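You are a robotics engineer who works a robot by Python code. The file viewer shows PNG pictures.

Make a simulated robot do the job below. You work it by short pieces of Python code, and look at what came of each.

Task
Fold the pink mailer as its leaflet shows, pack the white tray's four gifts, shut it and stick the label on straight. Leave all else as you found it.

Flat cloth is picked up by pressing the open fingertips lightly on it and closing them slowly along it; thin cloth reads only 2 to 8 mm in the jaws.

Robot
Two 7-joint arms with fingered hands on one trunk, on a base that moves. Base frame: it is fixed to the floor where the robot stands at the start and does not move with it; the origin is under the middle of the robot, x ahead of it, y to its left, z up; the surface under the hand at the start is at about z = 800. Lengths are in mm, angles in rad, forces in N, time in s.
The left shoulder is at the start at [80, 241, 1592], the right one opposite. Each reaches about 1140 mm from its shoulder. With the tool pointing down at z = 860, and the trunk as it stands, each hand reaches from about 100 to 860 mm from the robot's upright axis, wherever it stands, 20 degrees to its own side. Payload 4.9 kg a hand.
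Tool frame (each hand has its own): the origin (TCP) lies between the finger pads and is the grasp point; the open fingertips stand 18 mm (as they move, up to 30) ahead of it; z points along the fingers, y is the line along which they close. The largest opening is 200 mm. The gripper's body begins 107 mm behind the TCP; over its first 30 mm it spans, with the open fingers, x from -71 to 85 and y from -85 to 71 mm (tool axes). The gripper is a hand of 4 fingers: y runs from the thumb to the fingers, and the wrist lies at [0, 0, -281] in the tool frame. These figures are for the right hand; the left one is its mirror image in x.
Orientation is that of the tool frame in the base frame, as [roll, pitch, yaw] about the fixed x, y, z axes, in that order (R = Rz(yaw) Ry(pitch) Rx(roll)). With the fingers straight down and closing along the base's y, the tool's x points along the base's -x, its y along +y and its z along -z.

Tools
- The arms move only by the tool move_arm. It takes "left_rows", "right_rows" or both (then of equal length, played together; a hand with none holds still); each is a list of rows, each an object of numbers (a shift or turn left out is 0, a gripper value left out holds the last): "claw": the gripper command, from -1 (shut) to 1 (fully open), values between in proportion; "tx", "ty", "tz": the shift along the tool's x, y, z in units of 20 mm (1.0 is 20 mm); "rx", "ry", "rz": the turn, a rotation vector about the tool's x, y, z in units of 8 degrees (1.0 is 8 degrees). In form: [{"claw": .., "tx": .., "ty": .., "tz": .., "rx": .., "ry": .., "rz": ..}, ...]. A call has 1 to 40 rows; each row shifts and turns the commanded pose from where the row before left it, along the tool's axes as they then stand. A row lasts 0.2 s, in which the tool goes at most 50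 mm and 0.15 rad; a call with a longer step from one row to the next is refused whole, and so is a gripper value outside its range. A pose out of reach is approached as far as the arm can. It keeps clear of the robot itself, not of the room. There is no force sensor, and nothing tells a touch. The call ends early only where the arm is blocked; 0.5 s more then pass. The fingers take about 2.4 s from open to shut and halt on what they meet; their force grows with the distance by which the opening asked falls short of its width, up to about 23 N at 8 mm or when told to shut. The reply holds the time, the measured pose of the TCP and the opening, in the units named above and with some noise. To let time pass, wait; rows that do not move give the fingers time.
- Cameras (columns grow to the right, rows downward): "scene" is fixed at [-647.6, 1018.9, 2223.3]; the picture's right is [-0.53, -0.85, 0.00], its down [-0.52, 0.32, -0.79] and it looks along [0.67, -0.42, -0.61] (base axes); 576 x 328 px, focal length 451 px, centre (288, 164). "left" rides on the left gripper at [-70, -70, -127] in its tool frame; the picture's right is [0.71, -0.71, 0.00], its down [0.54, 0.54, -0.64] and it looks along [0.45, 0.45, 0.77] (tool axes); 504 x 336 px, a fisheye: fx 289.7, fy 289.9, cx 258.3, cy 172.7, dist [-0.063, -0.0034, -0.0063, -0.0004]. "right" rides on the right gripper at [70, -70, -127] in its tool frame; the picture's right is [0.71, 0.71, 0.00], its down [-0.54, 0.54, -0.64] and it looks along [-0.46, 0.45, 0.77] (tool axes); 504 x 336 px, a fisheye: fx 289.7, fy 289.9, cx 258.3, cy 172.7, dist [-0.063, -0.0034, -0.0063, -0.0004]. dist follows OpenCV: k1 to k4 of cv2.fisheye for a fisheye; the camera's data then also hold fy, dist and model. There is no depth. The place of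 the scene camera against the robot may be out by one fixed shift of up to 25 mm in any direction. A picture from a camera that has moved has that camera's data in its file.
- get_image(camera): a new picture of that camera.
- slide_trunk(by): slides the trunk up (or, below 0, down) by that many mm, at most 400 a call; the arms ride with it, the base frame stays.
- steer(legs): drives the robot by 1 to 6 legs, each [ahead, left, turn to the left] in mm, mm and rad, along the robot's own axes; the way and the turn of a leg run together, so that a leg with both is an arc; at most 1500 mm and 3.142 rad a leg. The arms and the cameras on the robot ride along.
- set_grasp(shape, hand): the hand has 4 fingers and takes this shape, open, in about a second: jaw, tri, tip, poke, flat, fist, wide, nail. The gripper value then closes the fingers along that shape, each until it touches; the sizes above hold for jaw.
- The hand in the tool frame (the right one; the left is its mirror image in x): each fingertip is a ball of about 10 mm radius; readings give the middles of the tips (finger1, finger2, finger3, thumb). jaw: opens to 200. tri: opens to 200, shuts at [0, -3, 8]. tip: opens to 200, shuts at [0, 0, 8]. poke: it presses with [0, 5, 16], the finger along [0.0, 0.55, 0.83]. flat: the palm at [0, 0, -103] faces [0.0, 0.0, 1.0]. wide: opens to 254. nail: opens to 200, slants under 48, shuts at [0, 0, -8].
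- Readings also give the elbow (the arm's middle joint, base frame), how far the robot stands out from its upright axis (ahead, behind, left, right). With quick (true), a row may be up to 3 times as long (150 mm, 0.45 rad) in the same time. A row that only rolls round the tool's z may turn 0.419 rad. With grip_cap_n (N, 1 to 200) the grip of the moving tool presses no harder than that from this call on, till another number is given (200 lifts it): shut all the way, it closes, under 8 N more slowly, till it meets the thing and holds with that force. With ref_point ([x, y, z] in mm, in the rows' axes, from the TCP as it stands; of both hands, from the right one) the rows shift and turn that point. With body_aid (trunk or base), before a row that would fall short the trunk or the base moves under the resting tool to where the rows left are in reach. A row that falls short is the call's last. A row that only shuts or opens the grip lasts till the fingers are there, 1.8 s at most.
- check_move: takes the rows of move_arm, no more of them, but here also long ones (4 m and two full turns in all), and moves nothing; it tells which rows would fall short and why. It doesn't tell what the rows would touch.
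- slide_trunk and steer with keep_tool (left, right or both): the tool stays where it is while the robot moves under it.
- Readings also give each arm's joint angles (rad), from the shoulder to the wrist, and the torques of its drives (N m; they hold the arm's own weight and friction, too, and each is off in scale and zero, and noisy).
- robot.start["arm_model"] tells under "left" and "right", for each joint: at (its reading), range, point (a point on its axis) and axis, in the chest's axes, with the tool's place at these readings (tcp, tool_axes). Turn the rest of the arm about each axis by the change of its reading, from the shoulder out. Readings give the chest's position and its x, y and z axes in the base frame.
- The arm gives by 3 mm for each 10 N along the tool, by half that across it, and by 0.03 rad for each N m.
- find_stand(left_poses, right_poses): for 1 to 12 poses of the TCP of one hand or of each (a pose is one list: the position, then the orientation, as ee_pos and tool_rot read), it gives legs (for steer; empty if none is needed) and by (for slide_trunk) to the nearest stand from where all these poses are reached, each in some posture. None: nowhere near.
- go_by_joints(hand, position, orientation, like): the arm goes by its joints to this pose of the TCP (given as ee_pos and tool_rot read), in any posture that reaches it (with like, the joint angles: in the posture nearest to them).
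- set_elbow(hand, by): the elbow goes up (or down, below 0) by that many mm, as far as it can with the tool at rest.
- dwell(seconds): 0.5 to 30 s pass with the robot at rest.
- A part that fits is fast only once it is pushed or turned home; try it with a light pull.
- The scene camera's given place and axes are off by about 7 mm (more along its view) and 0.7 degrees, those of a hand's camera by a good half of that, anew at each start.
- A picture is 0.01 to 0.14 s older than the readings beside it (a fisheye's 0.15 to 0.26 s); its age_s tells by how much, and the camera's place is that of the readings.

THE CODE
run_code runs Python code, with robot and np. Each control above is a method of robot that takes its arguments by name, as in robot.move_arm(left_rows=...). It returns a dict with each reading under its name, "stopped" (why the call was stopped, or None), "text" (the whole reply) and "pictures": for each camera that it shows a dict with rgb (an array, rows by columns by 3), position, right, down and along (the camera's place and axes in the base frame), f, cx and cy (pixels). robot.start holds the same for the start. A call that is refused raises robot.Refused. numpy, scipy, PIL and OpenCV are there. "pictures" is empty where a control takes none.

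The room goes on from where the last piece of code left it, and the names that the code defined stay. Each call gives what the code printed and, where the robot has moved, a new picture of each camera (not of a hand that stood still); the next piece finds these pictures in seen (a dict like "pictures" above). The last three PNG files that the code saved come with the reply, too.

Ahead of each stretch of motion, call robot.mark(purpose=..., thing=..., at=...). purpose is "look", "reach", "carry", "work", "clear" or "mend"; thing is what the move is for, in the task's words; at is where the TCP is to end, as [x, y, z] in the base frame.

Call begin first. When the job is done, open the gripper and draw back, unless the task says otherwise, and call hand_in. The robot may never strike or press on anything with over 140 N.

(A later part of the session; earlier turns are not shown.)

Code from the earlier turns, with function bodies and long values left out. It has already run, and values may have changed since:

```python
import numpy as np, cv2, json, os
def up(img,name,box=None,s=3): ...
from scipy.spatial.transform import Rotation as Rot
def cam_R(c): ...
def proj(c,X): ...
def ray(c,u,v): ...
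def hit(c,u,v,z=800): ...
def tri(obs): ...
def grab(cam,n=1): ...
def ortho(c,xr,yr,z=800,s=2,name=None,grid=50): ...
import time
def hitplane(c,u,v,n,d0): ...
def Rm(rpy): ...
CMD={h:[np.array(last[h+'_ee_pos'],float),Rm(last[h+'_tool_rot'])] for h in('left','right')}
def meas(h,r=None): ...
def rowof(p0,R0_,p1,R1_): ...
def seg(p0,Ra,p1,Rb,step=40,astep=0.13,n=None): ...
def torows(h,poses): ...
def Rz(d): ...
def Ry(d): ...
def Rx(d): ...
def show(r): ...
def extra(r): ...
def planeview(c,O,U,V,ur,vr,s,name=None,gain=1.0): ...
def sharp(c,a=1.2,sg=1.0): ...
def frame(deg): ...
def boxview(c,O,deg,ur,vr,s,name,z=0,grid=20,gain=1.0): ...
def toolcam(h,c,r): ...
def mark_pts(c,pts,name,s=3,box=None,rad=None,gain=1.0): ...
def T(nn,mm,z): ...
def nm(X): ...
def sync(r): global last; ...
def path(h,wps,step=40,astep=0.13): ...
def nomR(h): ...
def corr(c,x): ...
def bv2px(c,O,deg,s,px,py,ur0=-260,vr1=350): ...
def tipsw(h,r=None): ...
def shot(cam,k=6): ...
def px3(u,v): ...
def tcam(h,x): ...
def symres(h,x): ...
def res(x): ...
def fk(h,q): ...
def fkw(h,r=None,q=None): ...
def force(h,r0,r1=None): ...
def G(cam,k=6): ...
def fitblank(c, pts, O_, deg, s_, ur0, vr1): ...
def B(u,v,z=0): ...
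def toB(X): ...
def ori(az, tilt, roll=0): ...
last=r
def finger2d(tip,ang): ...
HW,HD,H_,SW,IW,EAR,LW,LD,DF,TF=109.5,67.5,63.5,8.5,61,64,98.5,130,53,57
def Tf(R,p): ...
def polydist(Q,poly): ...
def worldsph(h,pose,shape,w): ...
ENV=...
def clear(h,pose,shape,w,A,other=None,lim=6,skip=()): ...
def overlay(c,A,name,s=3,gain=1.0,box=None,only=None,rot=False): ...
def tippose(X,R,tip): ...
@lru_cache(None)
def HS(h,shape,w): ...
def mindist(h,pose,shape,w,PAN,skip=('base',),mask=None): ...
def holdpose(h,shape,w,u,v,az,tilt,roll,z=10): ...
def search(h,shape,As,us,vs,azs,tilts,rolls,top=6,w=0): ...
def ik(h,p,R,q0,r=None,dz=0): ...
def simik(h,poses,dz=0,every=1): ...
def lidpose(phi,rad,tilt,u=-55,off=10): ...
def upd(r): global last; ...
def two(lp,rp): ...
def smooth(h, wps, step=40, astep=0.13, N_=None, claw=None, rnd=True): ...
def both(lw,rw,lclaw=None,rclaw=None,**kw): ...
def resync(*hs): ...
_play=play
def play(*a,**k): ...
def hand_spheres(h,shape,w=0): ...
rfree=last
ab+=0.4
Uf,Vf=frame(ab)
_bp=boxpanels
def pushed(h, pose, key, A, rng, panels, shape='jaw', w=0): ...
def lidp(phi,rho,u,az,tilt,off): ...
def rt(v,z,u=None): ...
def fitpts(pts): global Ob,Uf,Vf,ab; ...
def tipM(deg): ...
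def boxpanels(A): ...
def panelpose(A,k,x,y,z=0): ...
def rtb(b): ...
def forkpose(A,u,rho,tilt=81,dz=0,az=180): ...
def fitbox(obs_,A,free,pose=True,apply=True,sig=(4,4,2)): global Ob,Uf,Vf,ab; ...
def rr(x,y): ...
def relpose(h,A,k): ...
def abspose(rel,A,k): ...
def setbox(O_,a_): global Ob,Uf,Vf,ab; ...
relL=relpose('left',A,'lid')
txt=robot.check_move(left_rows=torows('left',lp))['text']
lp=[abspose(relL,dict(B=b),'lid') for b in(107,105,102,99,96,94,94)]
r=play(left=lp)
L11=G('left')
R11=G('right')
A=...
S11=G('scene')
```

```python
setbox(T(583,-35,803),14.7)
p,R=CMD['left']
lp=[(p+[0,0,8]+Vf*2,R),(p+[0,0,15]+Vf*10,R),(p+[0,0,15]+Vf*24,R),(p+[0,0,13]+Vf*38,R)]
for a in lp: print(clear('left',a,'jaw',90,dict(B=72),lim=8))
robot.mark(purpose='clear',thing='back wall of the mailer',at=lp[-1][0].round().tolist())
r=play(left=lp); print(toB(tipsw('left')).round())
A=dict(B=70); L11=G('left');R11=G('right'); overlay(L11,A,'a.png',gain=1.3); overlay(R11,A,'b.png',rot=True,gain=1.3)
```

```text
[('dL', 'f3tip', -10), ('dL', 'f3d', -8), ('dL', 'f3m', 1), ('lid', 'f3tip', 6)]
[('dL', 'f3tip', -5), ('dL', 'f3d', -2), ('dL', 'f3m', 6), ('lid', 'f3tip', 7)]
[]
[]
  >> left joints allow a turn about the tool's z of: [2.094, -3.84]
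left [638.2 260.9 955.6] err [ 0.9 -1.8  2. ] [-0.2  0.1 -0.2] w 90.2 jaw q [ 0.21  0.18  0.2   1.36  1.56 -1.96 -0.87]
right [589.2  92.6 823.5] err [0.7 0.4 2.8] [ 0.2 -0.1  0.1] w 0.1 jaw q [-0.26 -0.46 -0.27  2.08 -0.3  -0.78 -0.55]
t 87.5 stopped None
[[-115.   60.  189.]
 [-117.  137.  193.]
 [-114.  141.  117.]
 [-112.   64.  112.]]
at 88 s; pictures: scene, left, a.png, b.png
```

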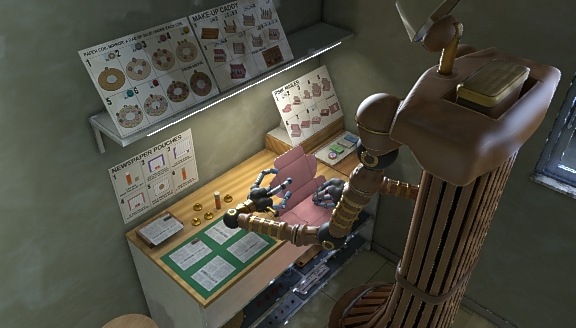

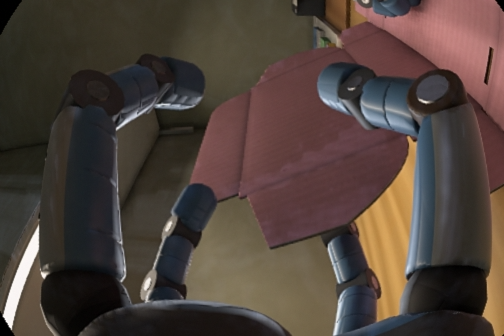

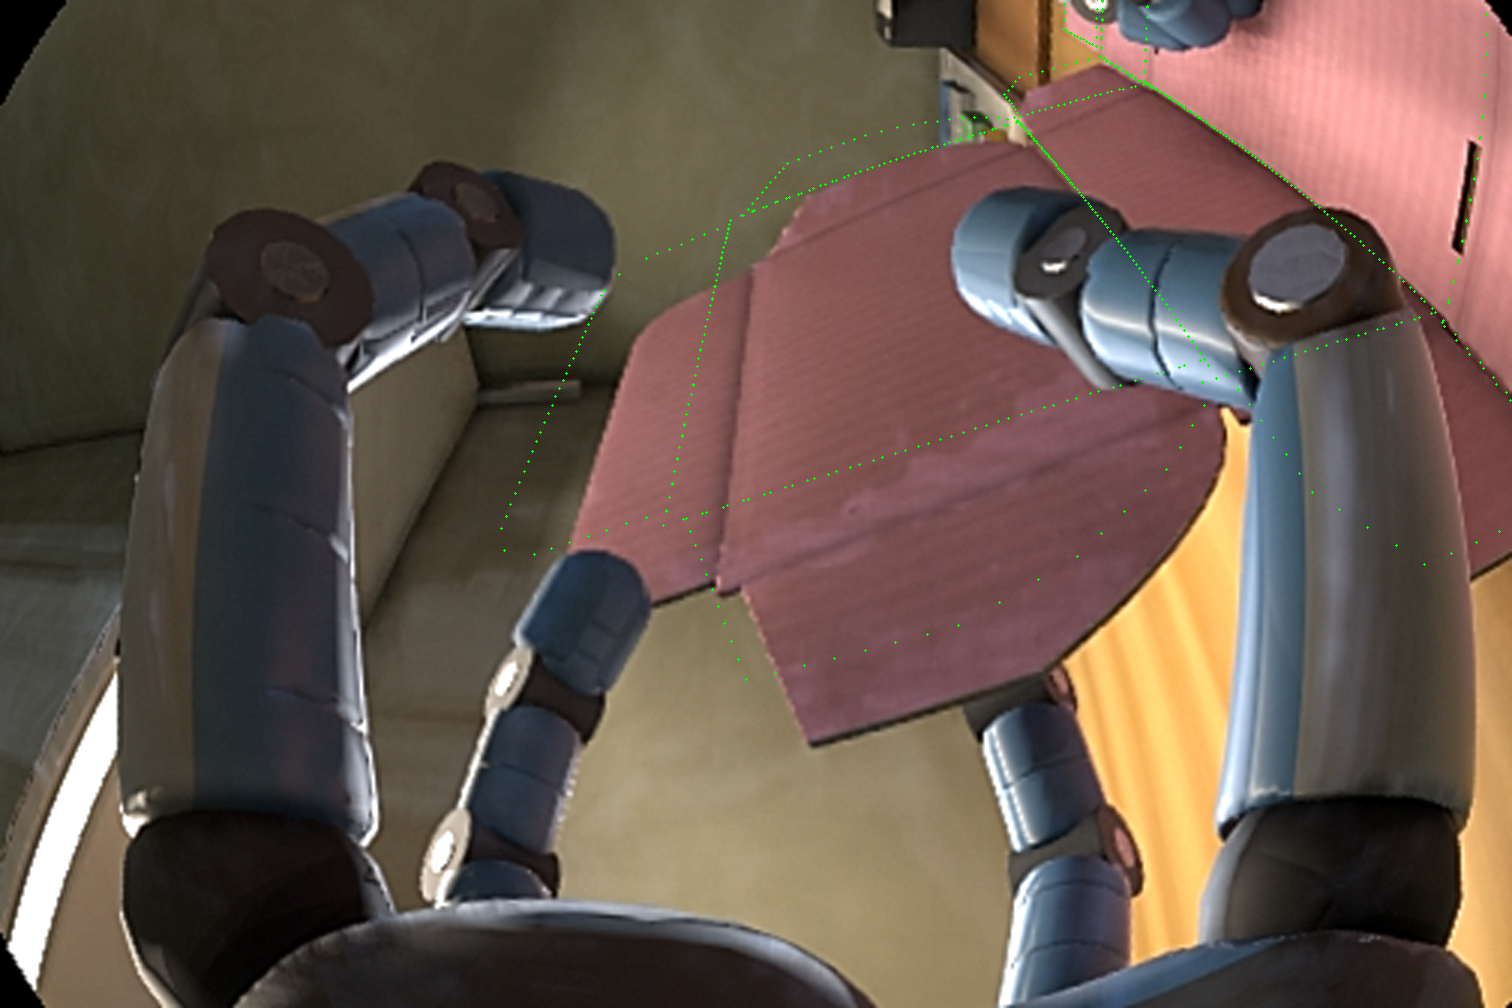

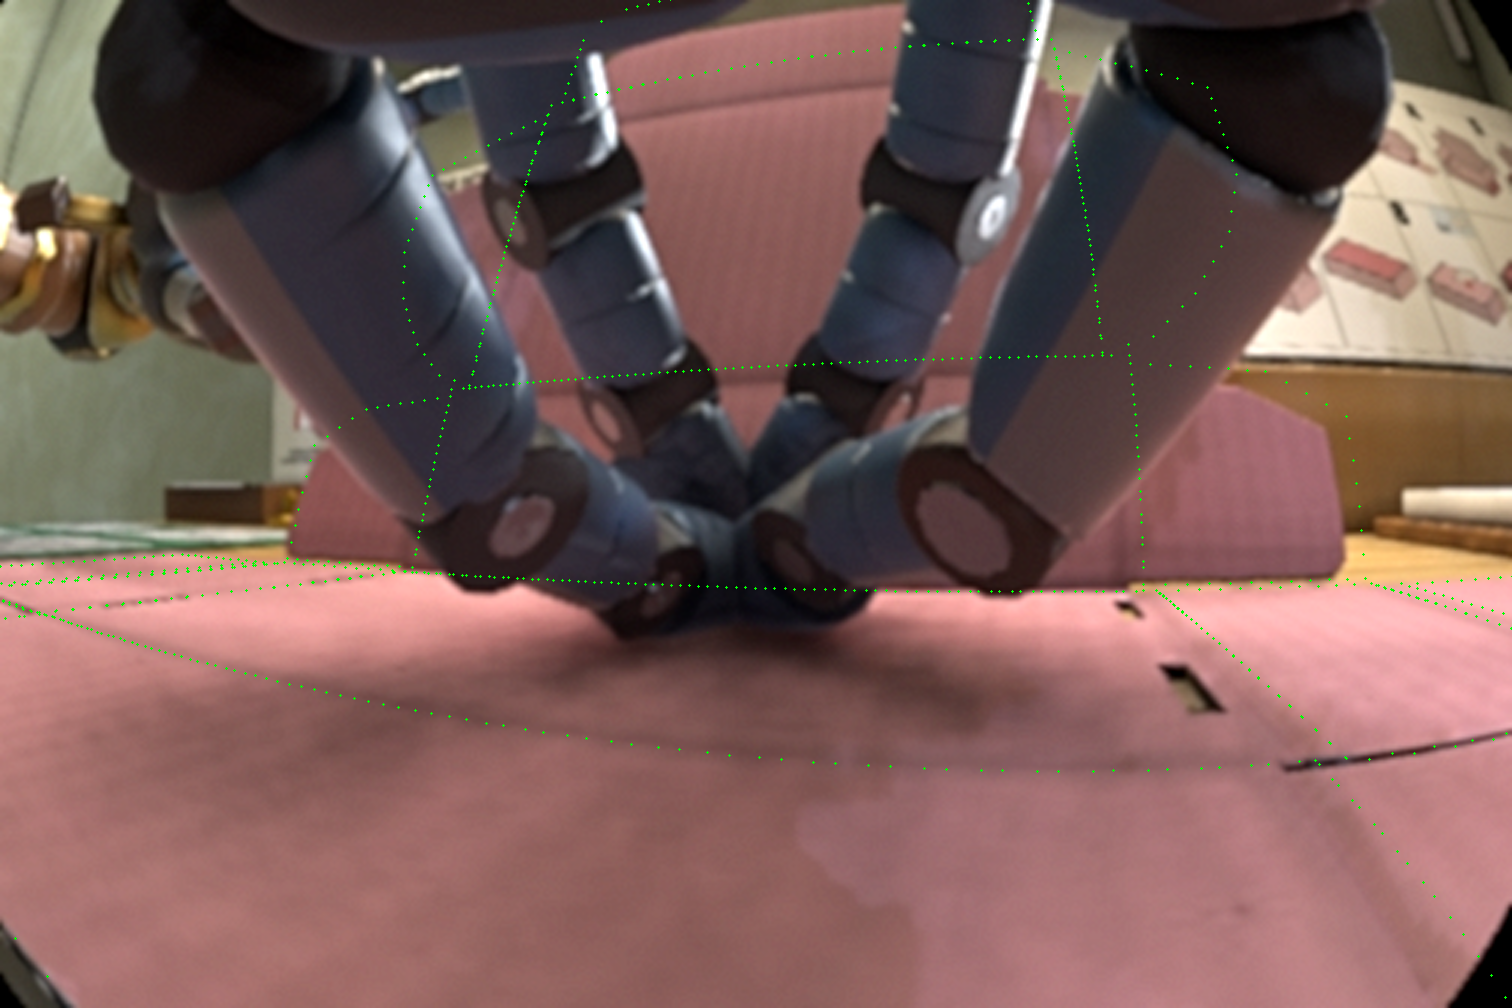

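```python
p,R=CMD['left']
lp=[(p+[0,0,-3]+Vf*14,R),(p+[0,0,-7]+Vf*28,R),(p+[0,0,-12]+Vf*42,R)]
robot.mark(purpose='clear',thing='back wall of the mailer',at=lp[-1][0].round().tolist())
r=play(left=lp); print(toB(tipsw('left')).round())
A=dict(B=55); L11=G('left');R11=G('right'); overlay(L11,A,'a.png',gain=1.3); overlay(R11,A,'b.png',rot=True,gain=1.3)
```

```text
>> left joints allow a turn about the tool's z of: [1.92, -3.84]
left [679.7 274.6 942.1] err [1.7 1.2 0.5] [-0.   0.  -0.1] w 90.2 jaw q [ 0.21  0.28  0.19  1.18  1.52 -1.94 -0.95]
right [589.2  92.6 823.5] err [0.7 0.4 2.8] [ 0.2 -0.1  0.1] w 0.1 jaw q [-0.26 -0.46 -0.27  2.08 -0.3  -0.78 -0.55]
t 88.6 stopped None
[[-117.  104.  175.]
 [-120.  180.  180.]
 [-117.  184.  104.]
 [-115.  108.   98.]]
at 89 s; pictures: scene, left, a.png, b.png
```

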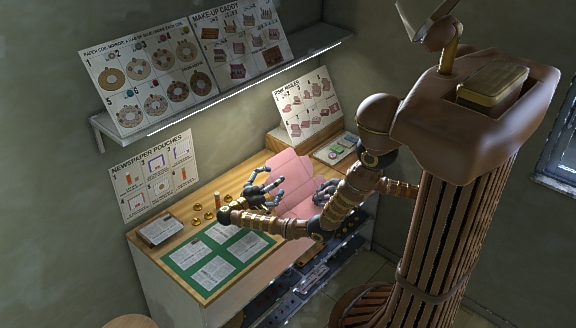

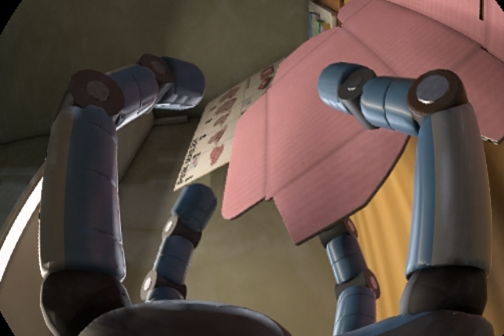

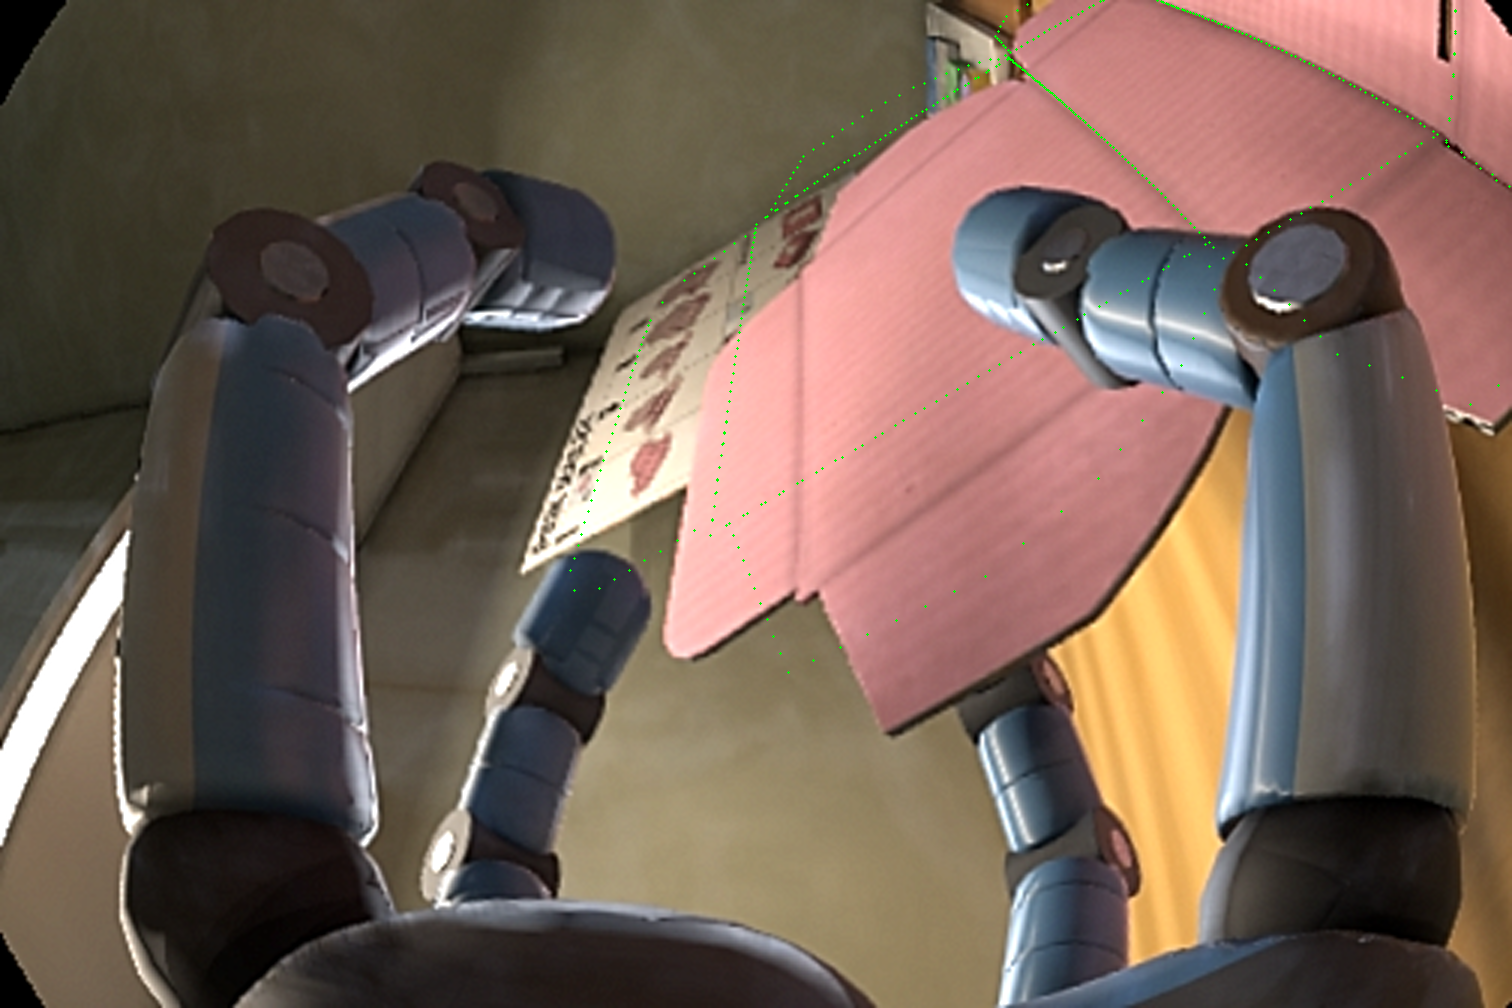

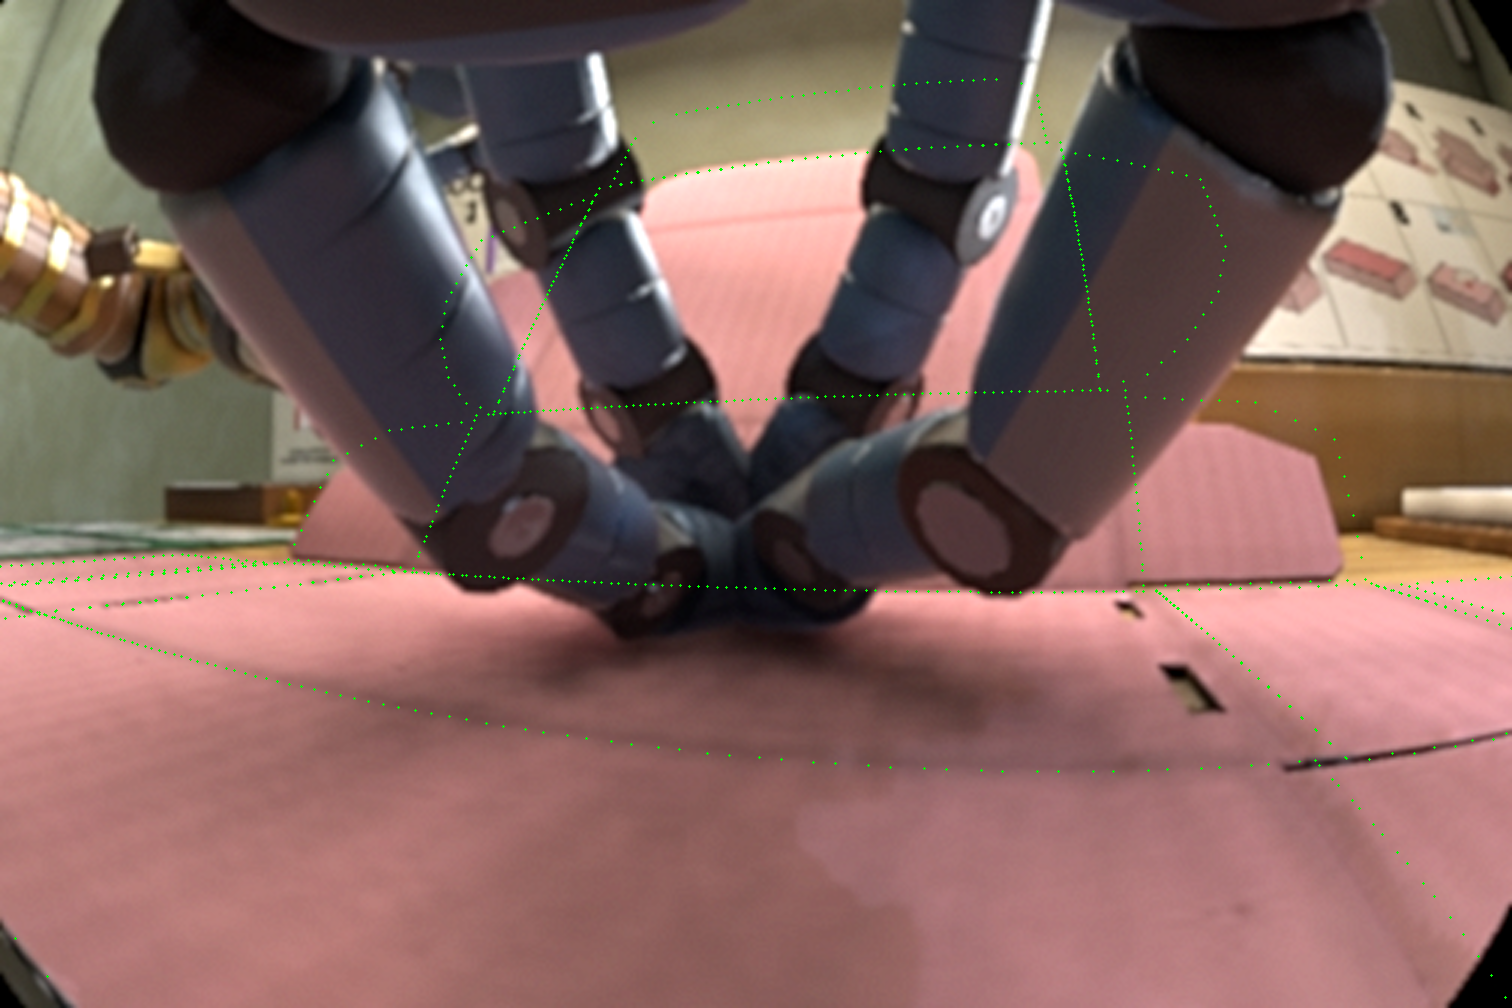

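```python
rel2=relpose('left',dict(B=46),'lid')
lp=[abspose(rel2,dict(B=b),'lid') for b in(41,35,29)]
print(clear('left',lp[-1],'jaw',90,dict(B=29),lim=15))
robot.mark(purpose='clear',thing='back wall of the mailer',at=lp[-1][0].round().tolist())
r=play(left=lp); print(toB(tipsw('left')).round())
A=dict(B=29); L11=G('left');R11=G('right'); overlay(L11,A,'a.png',gain=1.2); overlay(R11,A,'b.png',rot=True,gain=1.3)
```

```text
[('dL', 'f3tip', 0), ('dL', 'f3d', 3), ('lid', 'f3tip', 9), ('dL', 'f3m', 12)]
  >> left joints allow a turn about the tool's z of: [2.094, -3.665]
left [713.3 283.5 915.1] err [-0.7  0.7  1.3] [-0.2  0.1 -0.4] w 90.2 jaw q [ 0.22  0.39  0.18  0.97  1.46 -1.92 -0.77]
right [589.2  92.6 823.5] err [0.7 0.4 2.8] [ 0.2 -0.1  0.1] w 0.1 jaw q [-0.26 -0.46 -0.27  2.08 -0.3  -0.78 -0.55]
t 89.5 stopped None
[[-118.  151.  159.]
 [-120.  225.  140.]
 [-116.  207.   66.]
 [-115.  132.   84.]]
at 90 s; pictures: scene, left, a.png, b.png
```

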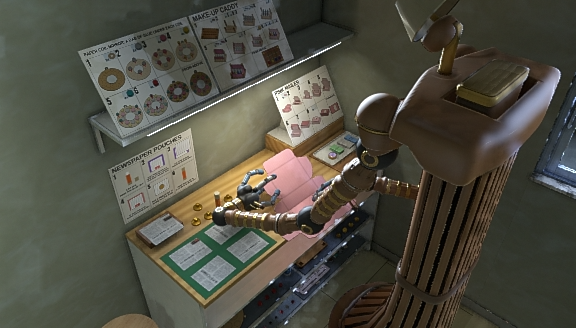

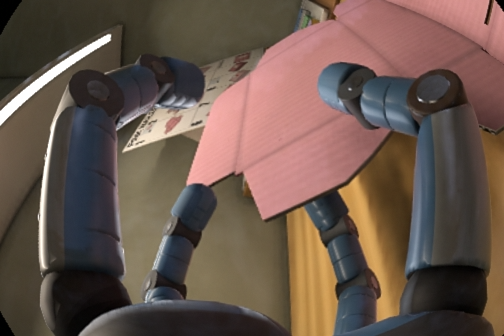

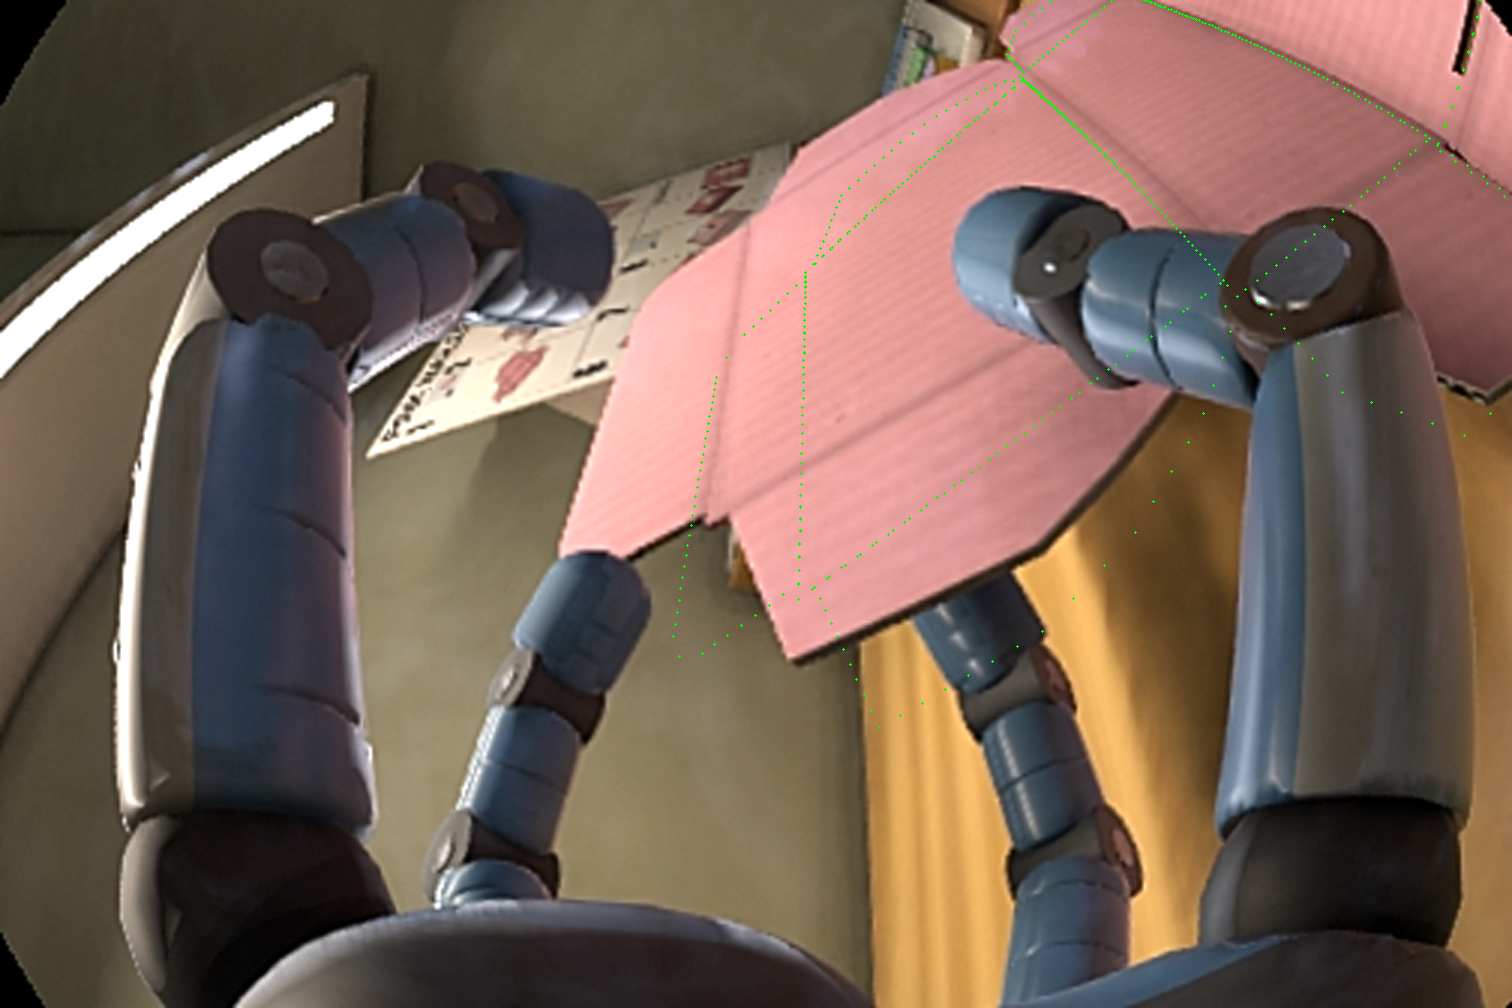

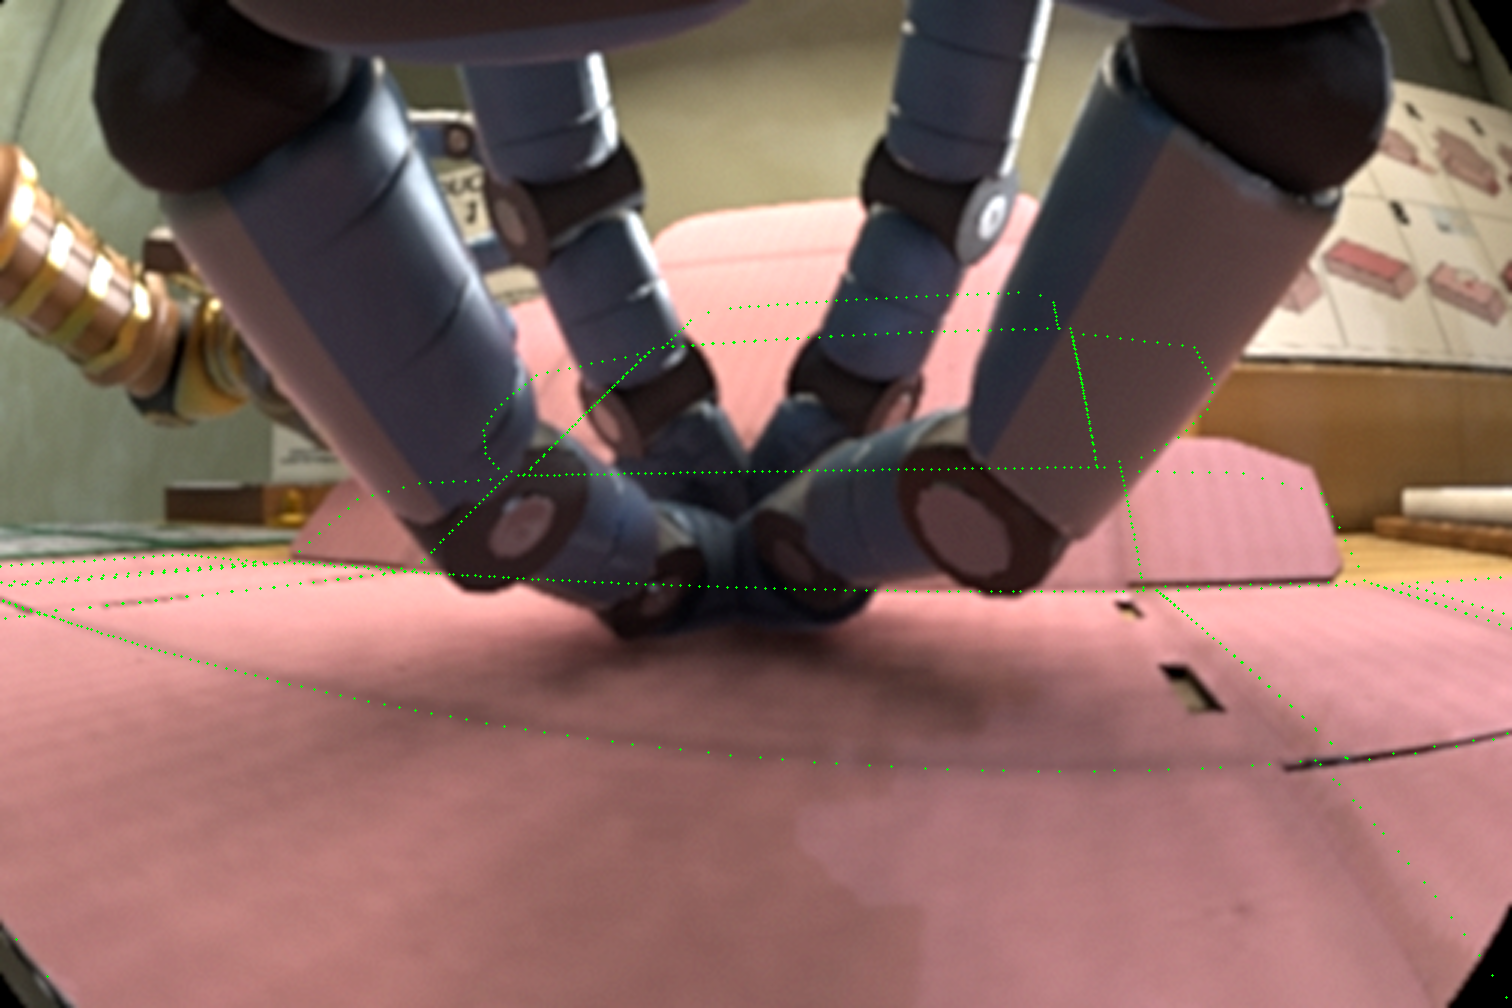

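```python
Ph=holdpose('right','jaw',0,205,22,-45,38,45,z=10.8)
for b in(40,90,130,160): print(b,clear('right',Ph,'jaw',0,dict(B=b),lim=14))
def fk_(b,rho,tilt,az=180,u=-117):
    X,Rp=panelpose(dict(B=b),'lid',u,rho-H_,-1); R=Rp@Rz(90-ab)@ori(az,90,135); R=Rot.from_rotvec(Vf*np.radians(90-tilt)).as_matrix()@R
    return tippose(X,R,[0,0,8])
p,R=CMD['left']; f3=np.array(last['left_fingertips'][2])
def f3at(b,rho,R): 
    X,Rp=panelpose(dict(B=b),'lid',-117,rho-H_,-12); return tippose(X,R,f3)
Ral=fk_(80,160,89)[1]
from scipy.spatial.transform import Slerp
sl=Slerp([0,1],Rot.from_matrix([R,Ral]))
LPn=[(f3at(b,rho,sl(f).as_matrix()),90,b) for b,rho,f in((38,150,.1),(48,142,.3),(58,134,.5),(68,127,.75),(77,123,1))]
for i,b in enumerate(range(97,161,7)):
    w=max(34,90-8*i); LPn.append((fk_(b,max(150,160-2*i),np.interp(b,[97,125,160],[89,84,68])),w,b-np.degrees(((10+w/2)*.707-11)/150)))
for a,w,b in LPn: print(round(b),w,toB(a[0]).round(),[c for c in clear('left',a,'jaw',int(w),dict(B=b),lim=8,other=('right',Ph,'jaw',0))][:5])
simik('left',[a[0] for a in LPn],every=3)
lp=[a[0] for a in LPn]; lp[4]=lp[4]+(-0.66,)
print(robot.check_move(left_rows=torows('left',lp))['text'])
```

```text
40 [('iR', 'thtip', 1), ('iR', 'f1tip', 1), ('iR', 'thd', 3), ('iR', 'f1d', 3), ('table', 'f1tip', 4), ('iR', 'f2tip', 10), ('iR', 'f3tip', 10), ('iR', 'thm', 11), ('iR', 'f1m', 11), ('sR', 'f1tip', 12), ('sR', 'f2tip', 13)]
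90 [('iR', 'thtip', 1), ('iR', 'f1tip', 1), ('iR', 'thd', 3), ('iR', 'f1d', 3), ('table', 'f1tip', 4), ('iR', 'f2tip', 10), ('iR', 'f3tip', 10), ('iR', 'thm', 11), ('iR', 'f1m', 11), ('sR', 'f1tip', 12), ('sR', 'f2tip', 13)]
130 [('iR', 'thtip', 1), ('iR', 'f1tip', 1), ('iR', 'thd', 3), ('iR', 'f1d', 3), ('table', 'f1tip', 4), ('iR', 'f2tip', 10), ('iR', 'f3tip', 10), ('iR', 'thm', 11), ('iR', 'f1m', 11), ('sR', 'f1tip', 12), ('sR', 'f2tip', 13)]
160 [('iR', 'thtip', 1), ('iR', 'f1tip', 1), ('iR', 'thd', 3), ('iR', 'f1d', 3), ('table', 'f1tip', 4), ('iR', 'f2tip', 10), ('iR', 'f3tip', 10), ('eBR', 'f2tip', 11), ('iR', 'thm', 11), ('iR', 'f1m', 11), ('eBR', 'f2d', 12), ('sR', 'f1tip', 12), ('sR', 'f2tip', 13)]
38 90 [-125.  164.  128.] [('dL', 'f3tip', 1), ('dL', 'f3d', 4)]
48 90 [-125.  142.  143.] [('dL', 'f3tip', 1), ('dL', 'f3d', 4)]
58 90 [-125.  119.  152.] [('dL', 'f3tip', 1), ('dL', 'f3d', 3)]
68 90 [-124.   96.  158.] [('dL', 'f3tip', 1), ('dL', 'f3d', 3)]
77 90 [-124.   76.  161.] [('dL', 'f3tip', 0), ('dL', 'f3d', 3), ('dL', 'f2tip', 8)]
86 90 [-125.   49.  159.] [('dL', 'f3tip', 4), ('dL', 'f3d', 7)]
94 82 [-125.   30.  154.] [('dL', 'f2tip', 4), ('dL', 'f3tip', 4), ('lid', 'f2tip', 6), ('dL', 'f3d', 6)]
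103 74 [-125.   13.  146.] [('dL', 'f2tip', 0), ('dL', 'f3tip', 3), ('lid', 'f2tip', 5), ('dL', 'f2d', 5), ('dL', 'f3d', 6)]
111 66 [-125.   -4.  137.] [('dL', 'f2tip', -4), ('dL', 'f2d', 1), ('dL', 'f3tip', 3), ('lid', 'f2tip', 5), ('dL', 'f3d', 6)]
119 58 [-125.  -19.  126.] [('dL', 'f2tip', -4), ('dL', 'f2d', -1), ('dL', 'f3tip', 2), ('lid', 'f2tip', 5), ('dL', 'f3d', 5)]
127 50 [-125.  -32.  113.] [('dL', 'f2tip', -3), ('dL', 'f2d', -1), ('dL', 'f3tip', 2), ('lid', 'f2tip', 4), ('dL', 'f3d', 5)]
135 42 [-125.  -45.  101.] [('dL', 'f2tip', -3), ('dL', 'f2d', 0), ('dL', 'f3tip', 1), ('lid', 'f2tip', 3), ('dL', 'f3d', 4)]
143 34 [-125.  -56.   87.] [('dL', 'f2tip', -2), ('dL', 'f3tip', 0), ('dL', 'f2d', 1), ('lid', 'f2tip', 3), ('dL', 'f3d', 4)]
150 34 [-125.  -66.   72.] [('dL', 'f2tip', -3), ('dL', 'f3tip', 0), ('dL', 'f2d', 1), ('lid', 'f2tip', 2), ('dL', 'f3d', 4)]
157 34 [-124.  -73.   55.] [('dL', 'f2tip', -3), ('dL', 'f3tip', 0), ('lid', 'f2tip', 1), ('dL', 'f2d', 1), ('dL', 'f3d', 4)]
0 [ 0.21  0.34  0.19  1.1   1.48 -1.92 -0.7 ] 0.0 0.0 elbow [ 362.  226. 1028.] wrist [737. 370. 927.]
3 [ 0.2   0.17  0.2   1.41  1.53 -1.97 -0.59] 0.0 0.0 elbow [ 293.  211. 1002.] wrist [674. 370. 965.]
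6 [ 0.22  0.03  0.21  1.59  1.54 -2.   -0.99] 0.0 0.0 elbow [233. 200. 991.] wrist [610. 371. 970.]
9 [ 0.18 -0.07  0.27  1.68  1.49 -2.01 -1.41] 3.0 0.6 elbow [187. 192. 987.] wrist [561. 370. 961.]
12 [ 0.13 -0.16  0.3   1.77  1.34 -2.   -1.83] 0.0 0.0 elbow [147. 188. 988.] wrist [524. 361. 968.]
14 [ 0.11 -0.21  0.3   1.81  1.23 -1.96 -2.13] 0.0 0.0 elbow [126. 187. 990.] wrist [507. 350. 966.]
every row is in reach
left fingertips at the last pose, as now bent (base frame): [[423.0, 207.0, 836.0], [455.0, 187.0, 903.0], [522.0, 216.0, 878.0], [490.0, 235.0, 811.0]]
at 90 s; pictures: scene
```

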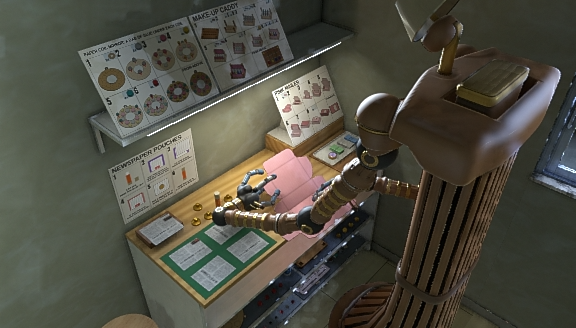

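```python
p,R=CMD['right']
rp=smooth('right',[(p+[0,0,16]+Uf*8,R),((p+Ph[0])/2+[0,0,22],Slerp([0,1],Rot.from_matrix([R,Ph[1]]))(.5).as_matrix()),(Ph[0]+[0,0,12],Ph[1])],step=35)
rp+=[(Ph[0]+[0,0,3],Ph[1]),(Ph[0]+[0,0,-3.2],Ph[1])]
robot.mark(purpose='reach',thing='right side wall of the mailer, to hold it',at=Ph[0].round().tolist())
r0_=last; r=play(right=rp); print(toB(tipsw('right')).round(1))
R12=G('right'); overlay(R12,dict(B=40),'c.png',rot=True,gain=1.2)
assert toB(tipsw('right'))[:,2].min()<12.5
robot.mark(purpose='work',thing='back wall of the mailer',at=lp[-1][0].round().tolist())
r=play(left=lp); print(toB(tipsw('left')).round(),r['left_fingertips'])
A=dict(B=157); L11=G('left');R11=G('right'); overlay(L11,A,'a.png',gain=1.2); overlay(R11,A,'b.png',rot=True,gain=1.2)
```

```text
>> right joints allow a turn about the tool's z of: [3.84, -2.793]
left [713.6 283.2 916.3] err [-0.4  0.4  2.5] [ 0.1 -0.  -0.1] w 90.2 jaw q [ 0.22  0.38  0.18  0.98  1.46 -1.91 -0.77]
right [644.5 -76.2 825.3] err [-0.4  0.5  1.7] [ 0.  -0.1  0.1] w 0.1 jaw q [-0.48 -0.4   0.48  2.13  0.62 -1.25 -1.53]
t 91.4 stopped None
[[198.2  15.4  11.4]
 [192.2  25.   19. ]
 [201.4  34.8  20.7]
 [208.6  25.2  11.6]]
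Traceback (most recent call last):
  File "code57", line 10, in <module>
    r=play(left=lp); print(toB(tipsw('left')).round(),r['left_fingertips'])
  File "code27", line 5, in play
    r=_play(*a,**k)
  File "code6", line 20, in play
    r=robot.move_arm(**a,**kw); last=r; LOG.append(r)
Refused: row 6 steps farther than a row can; nothing moved
at 91 s; pictures: scene, right, c.png
```

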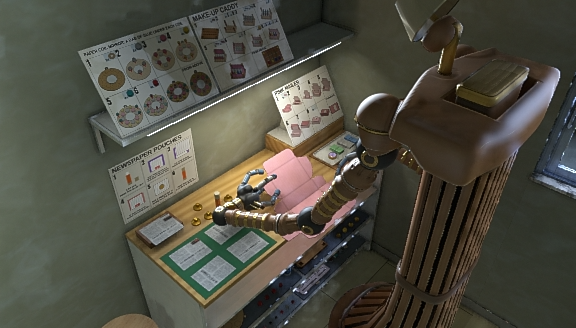

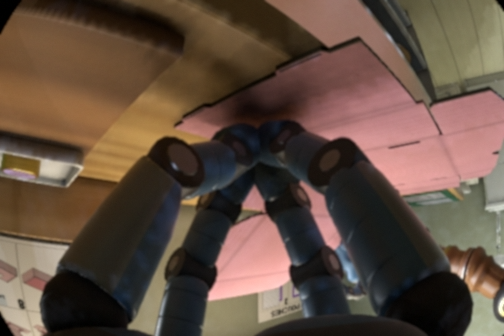

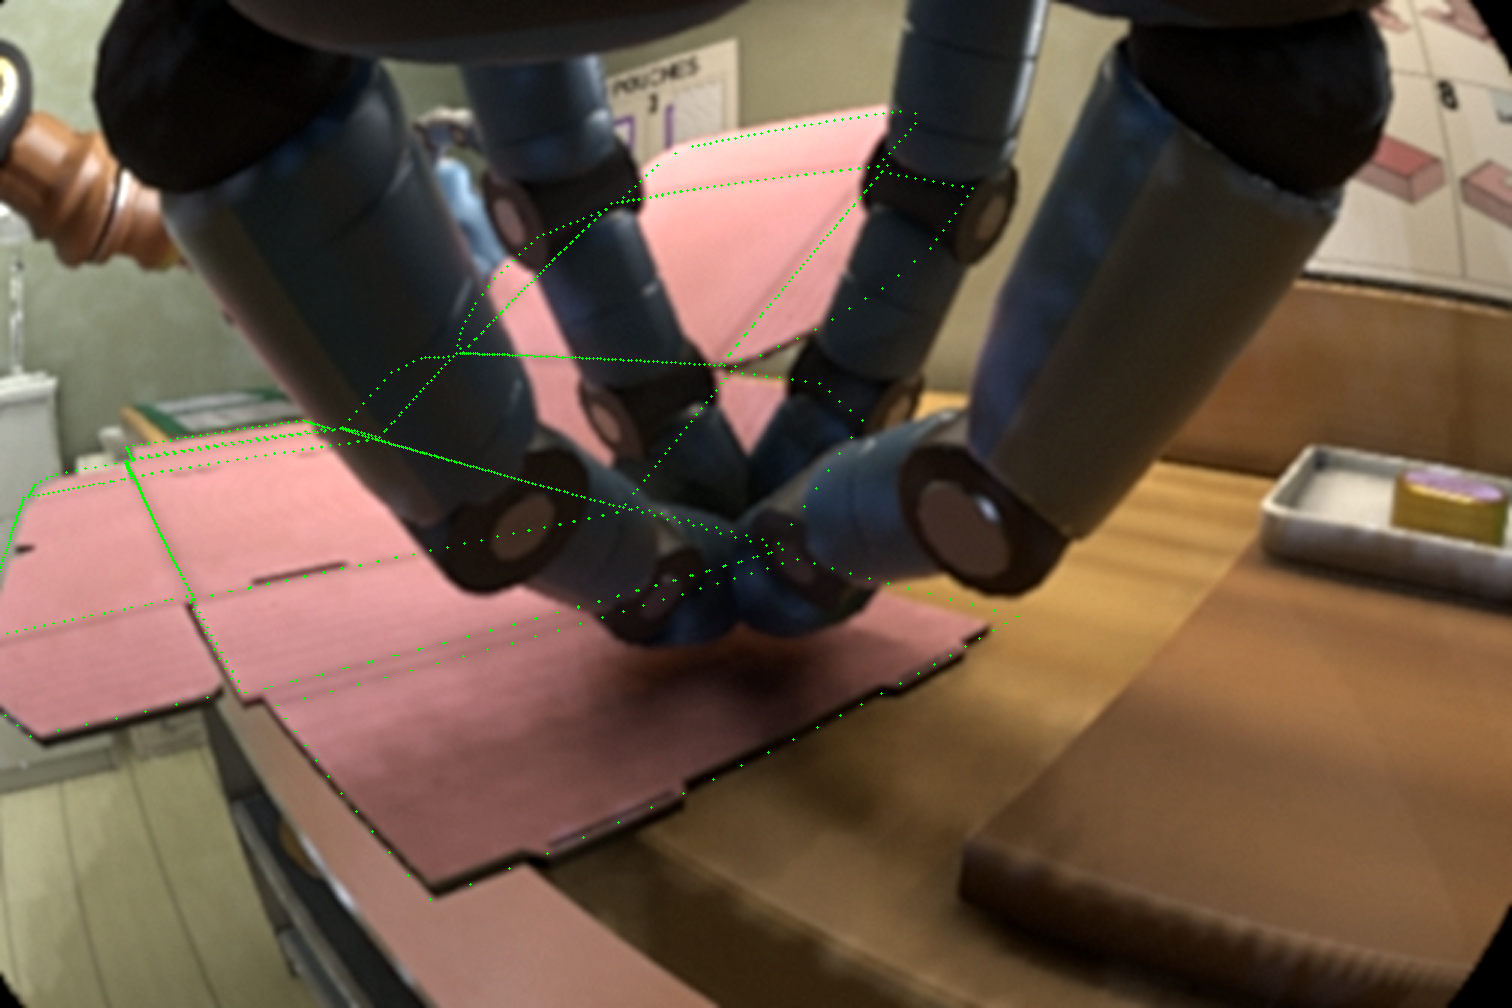

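```python
import inspect
print(len(lp))
from scipy.spatial.transform import Rotation as Rot
p0,R0_=CMD['left']
for i,q in enumerate(lp):
    print(i,np.round(toB(q[0]),1),round(np.linalg.norm(q[0]-p0),1),round(Rot.from_matrix(R0_.T@q[1]).magnitude(),3),q[2:] )
    p0,R0_=q[0],q[1]
```

```text
15
0 [-125.3  164.5  128.4] 23.0 0.008 ()
1 [-125.   142.3  142.7] 26.4 0.016 ()
2 [-124.7  119.1  152.2] 25.1 0.016 ()
3 [-124.4   96.   157.8] 23.8 0.02 ()
4 [-124.1   76.   161.3] 20.3 0.02 (-0.66,)
5 [-125.    49.   159.1] 27.1 0.297 ()
6 [-125.    30.2  153.9] 19.5 0.124 ()
7 [-125.    12.5  146.5] 19.2 0.124 ()
8 [-125.    -3.9  137.1] 18.9 0.124 ()
9 [-125.   -18.9  125.9] 18.7 0.124 ()
10 [-124.9  -32.1  113.4] 18.2 0.134 ()
11 [-124.8  -45.1  100.9] 18.0 0.134 ()
12 [-124.7  -56.3   86.9] 18.0 0.134 ()
13 [-124.6  -65.7   71.6] 18.0 0.134 ()
14 [-124.4  -73.1   55.2] 17.9 0.134 ()
at 91 s; pictures: none, as the robot has not moved
```

```python
cs=G('scene');cl=G('left');cr=G('right')
A={'B':40}
up(cs,'s.png',(200,60,480,260),4)
overlay(cl,A,'l.png',s=2); overlay(cr,A,'r.png',s=2)
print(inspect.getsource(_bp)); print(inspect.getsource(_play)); print(ENV)
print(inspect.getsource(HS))
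for nm_ in ['left','right']: print(toB(tipsw(nm_)).round())
```

```text
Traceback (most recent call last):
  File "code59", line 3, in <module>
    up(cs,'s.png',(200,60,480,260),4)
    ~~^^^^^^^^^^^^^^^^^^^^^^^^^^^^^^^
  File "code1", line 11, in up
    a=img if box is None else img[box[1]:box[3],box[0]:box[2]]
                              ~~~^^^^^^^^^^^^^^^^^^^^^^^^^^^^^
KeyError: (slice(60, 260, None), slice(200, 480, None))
at 91 s; pictures: none, as the robot has not moved
```

```python
up(cs['rgb'],'s.png',(200,60,480,260),4)
overlay(cl,A,'l.png',s=2); overlay(cr,A,'r.png',s=2)
print(ENV)
for h_ in ['left','right']: print(toB(tipsw(h_)).round())
```

```text
{'block': ([888, -650, 800], [1085, -208, 903]), 'shelf': ([850, -720, 1350], [1090, 640, 1390]), 'wall': ([1075, -800, 0], [1200, 900, 2000]), 'table': ([544, -720, 700], [1085, 660, 800]), 'weight': ([893, 180, 800], [943, 230, 840]), 'glue': ([900, 248, 800], [930, 278, 905]), 'leaf1': ([915, -650, 900], [1085, -222, 1000]), 'leaf2': ([960, -650, 1000], [1085, -222, 1170]), 'tray': ([770, -660, 800], [885, -318, 845])}
@lru_cache(None)
[[-117.  151.  160.]
 [-119.  225.  142.]
 [-116.  207.   68.]
 [-115.  133.   85.]]
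[[198.  15.  11.]
 [192.  25.  19.]
 [201.  35.  21.]
 [209.  25.  12.]]
at 91 s; pictures: s.png, l.png, r.png
```

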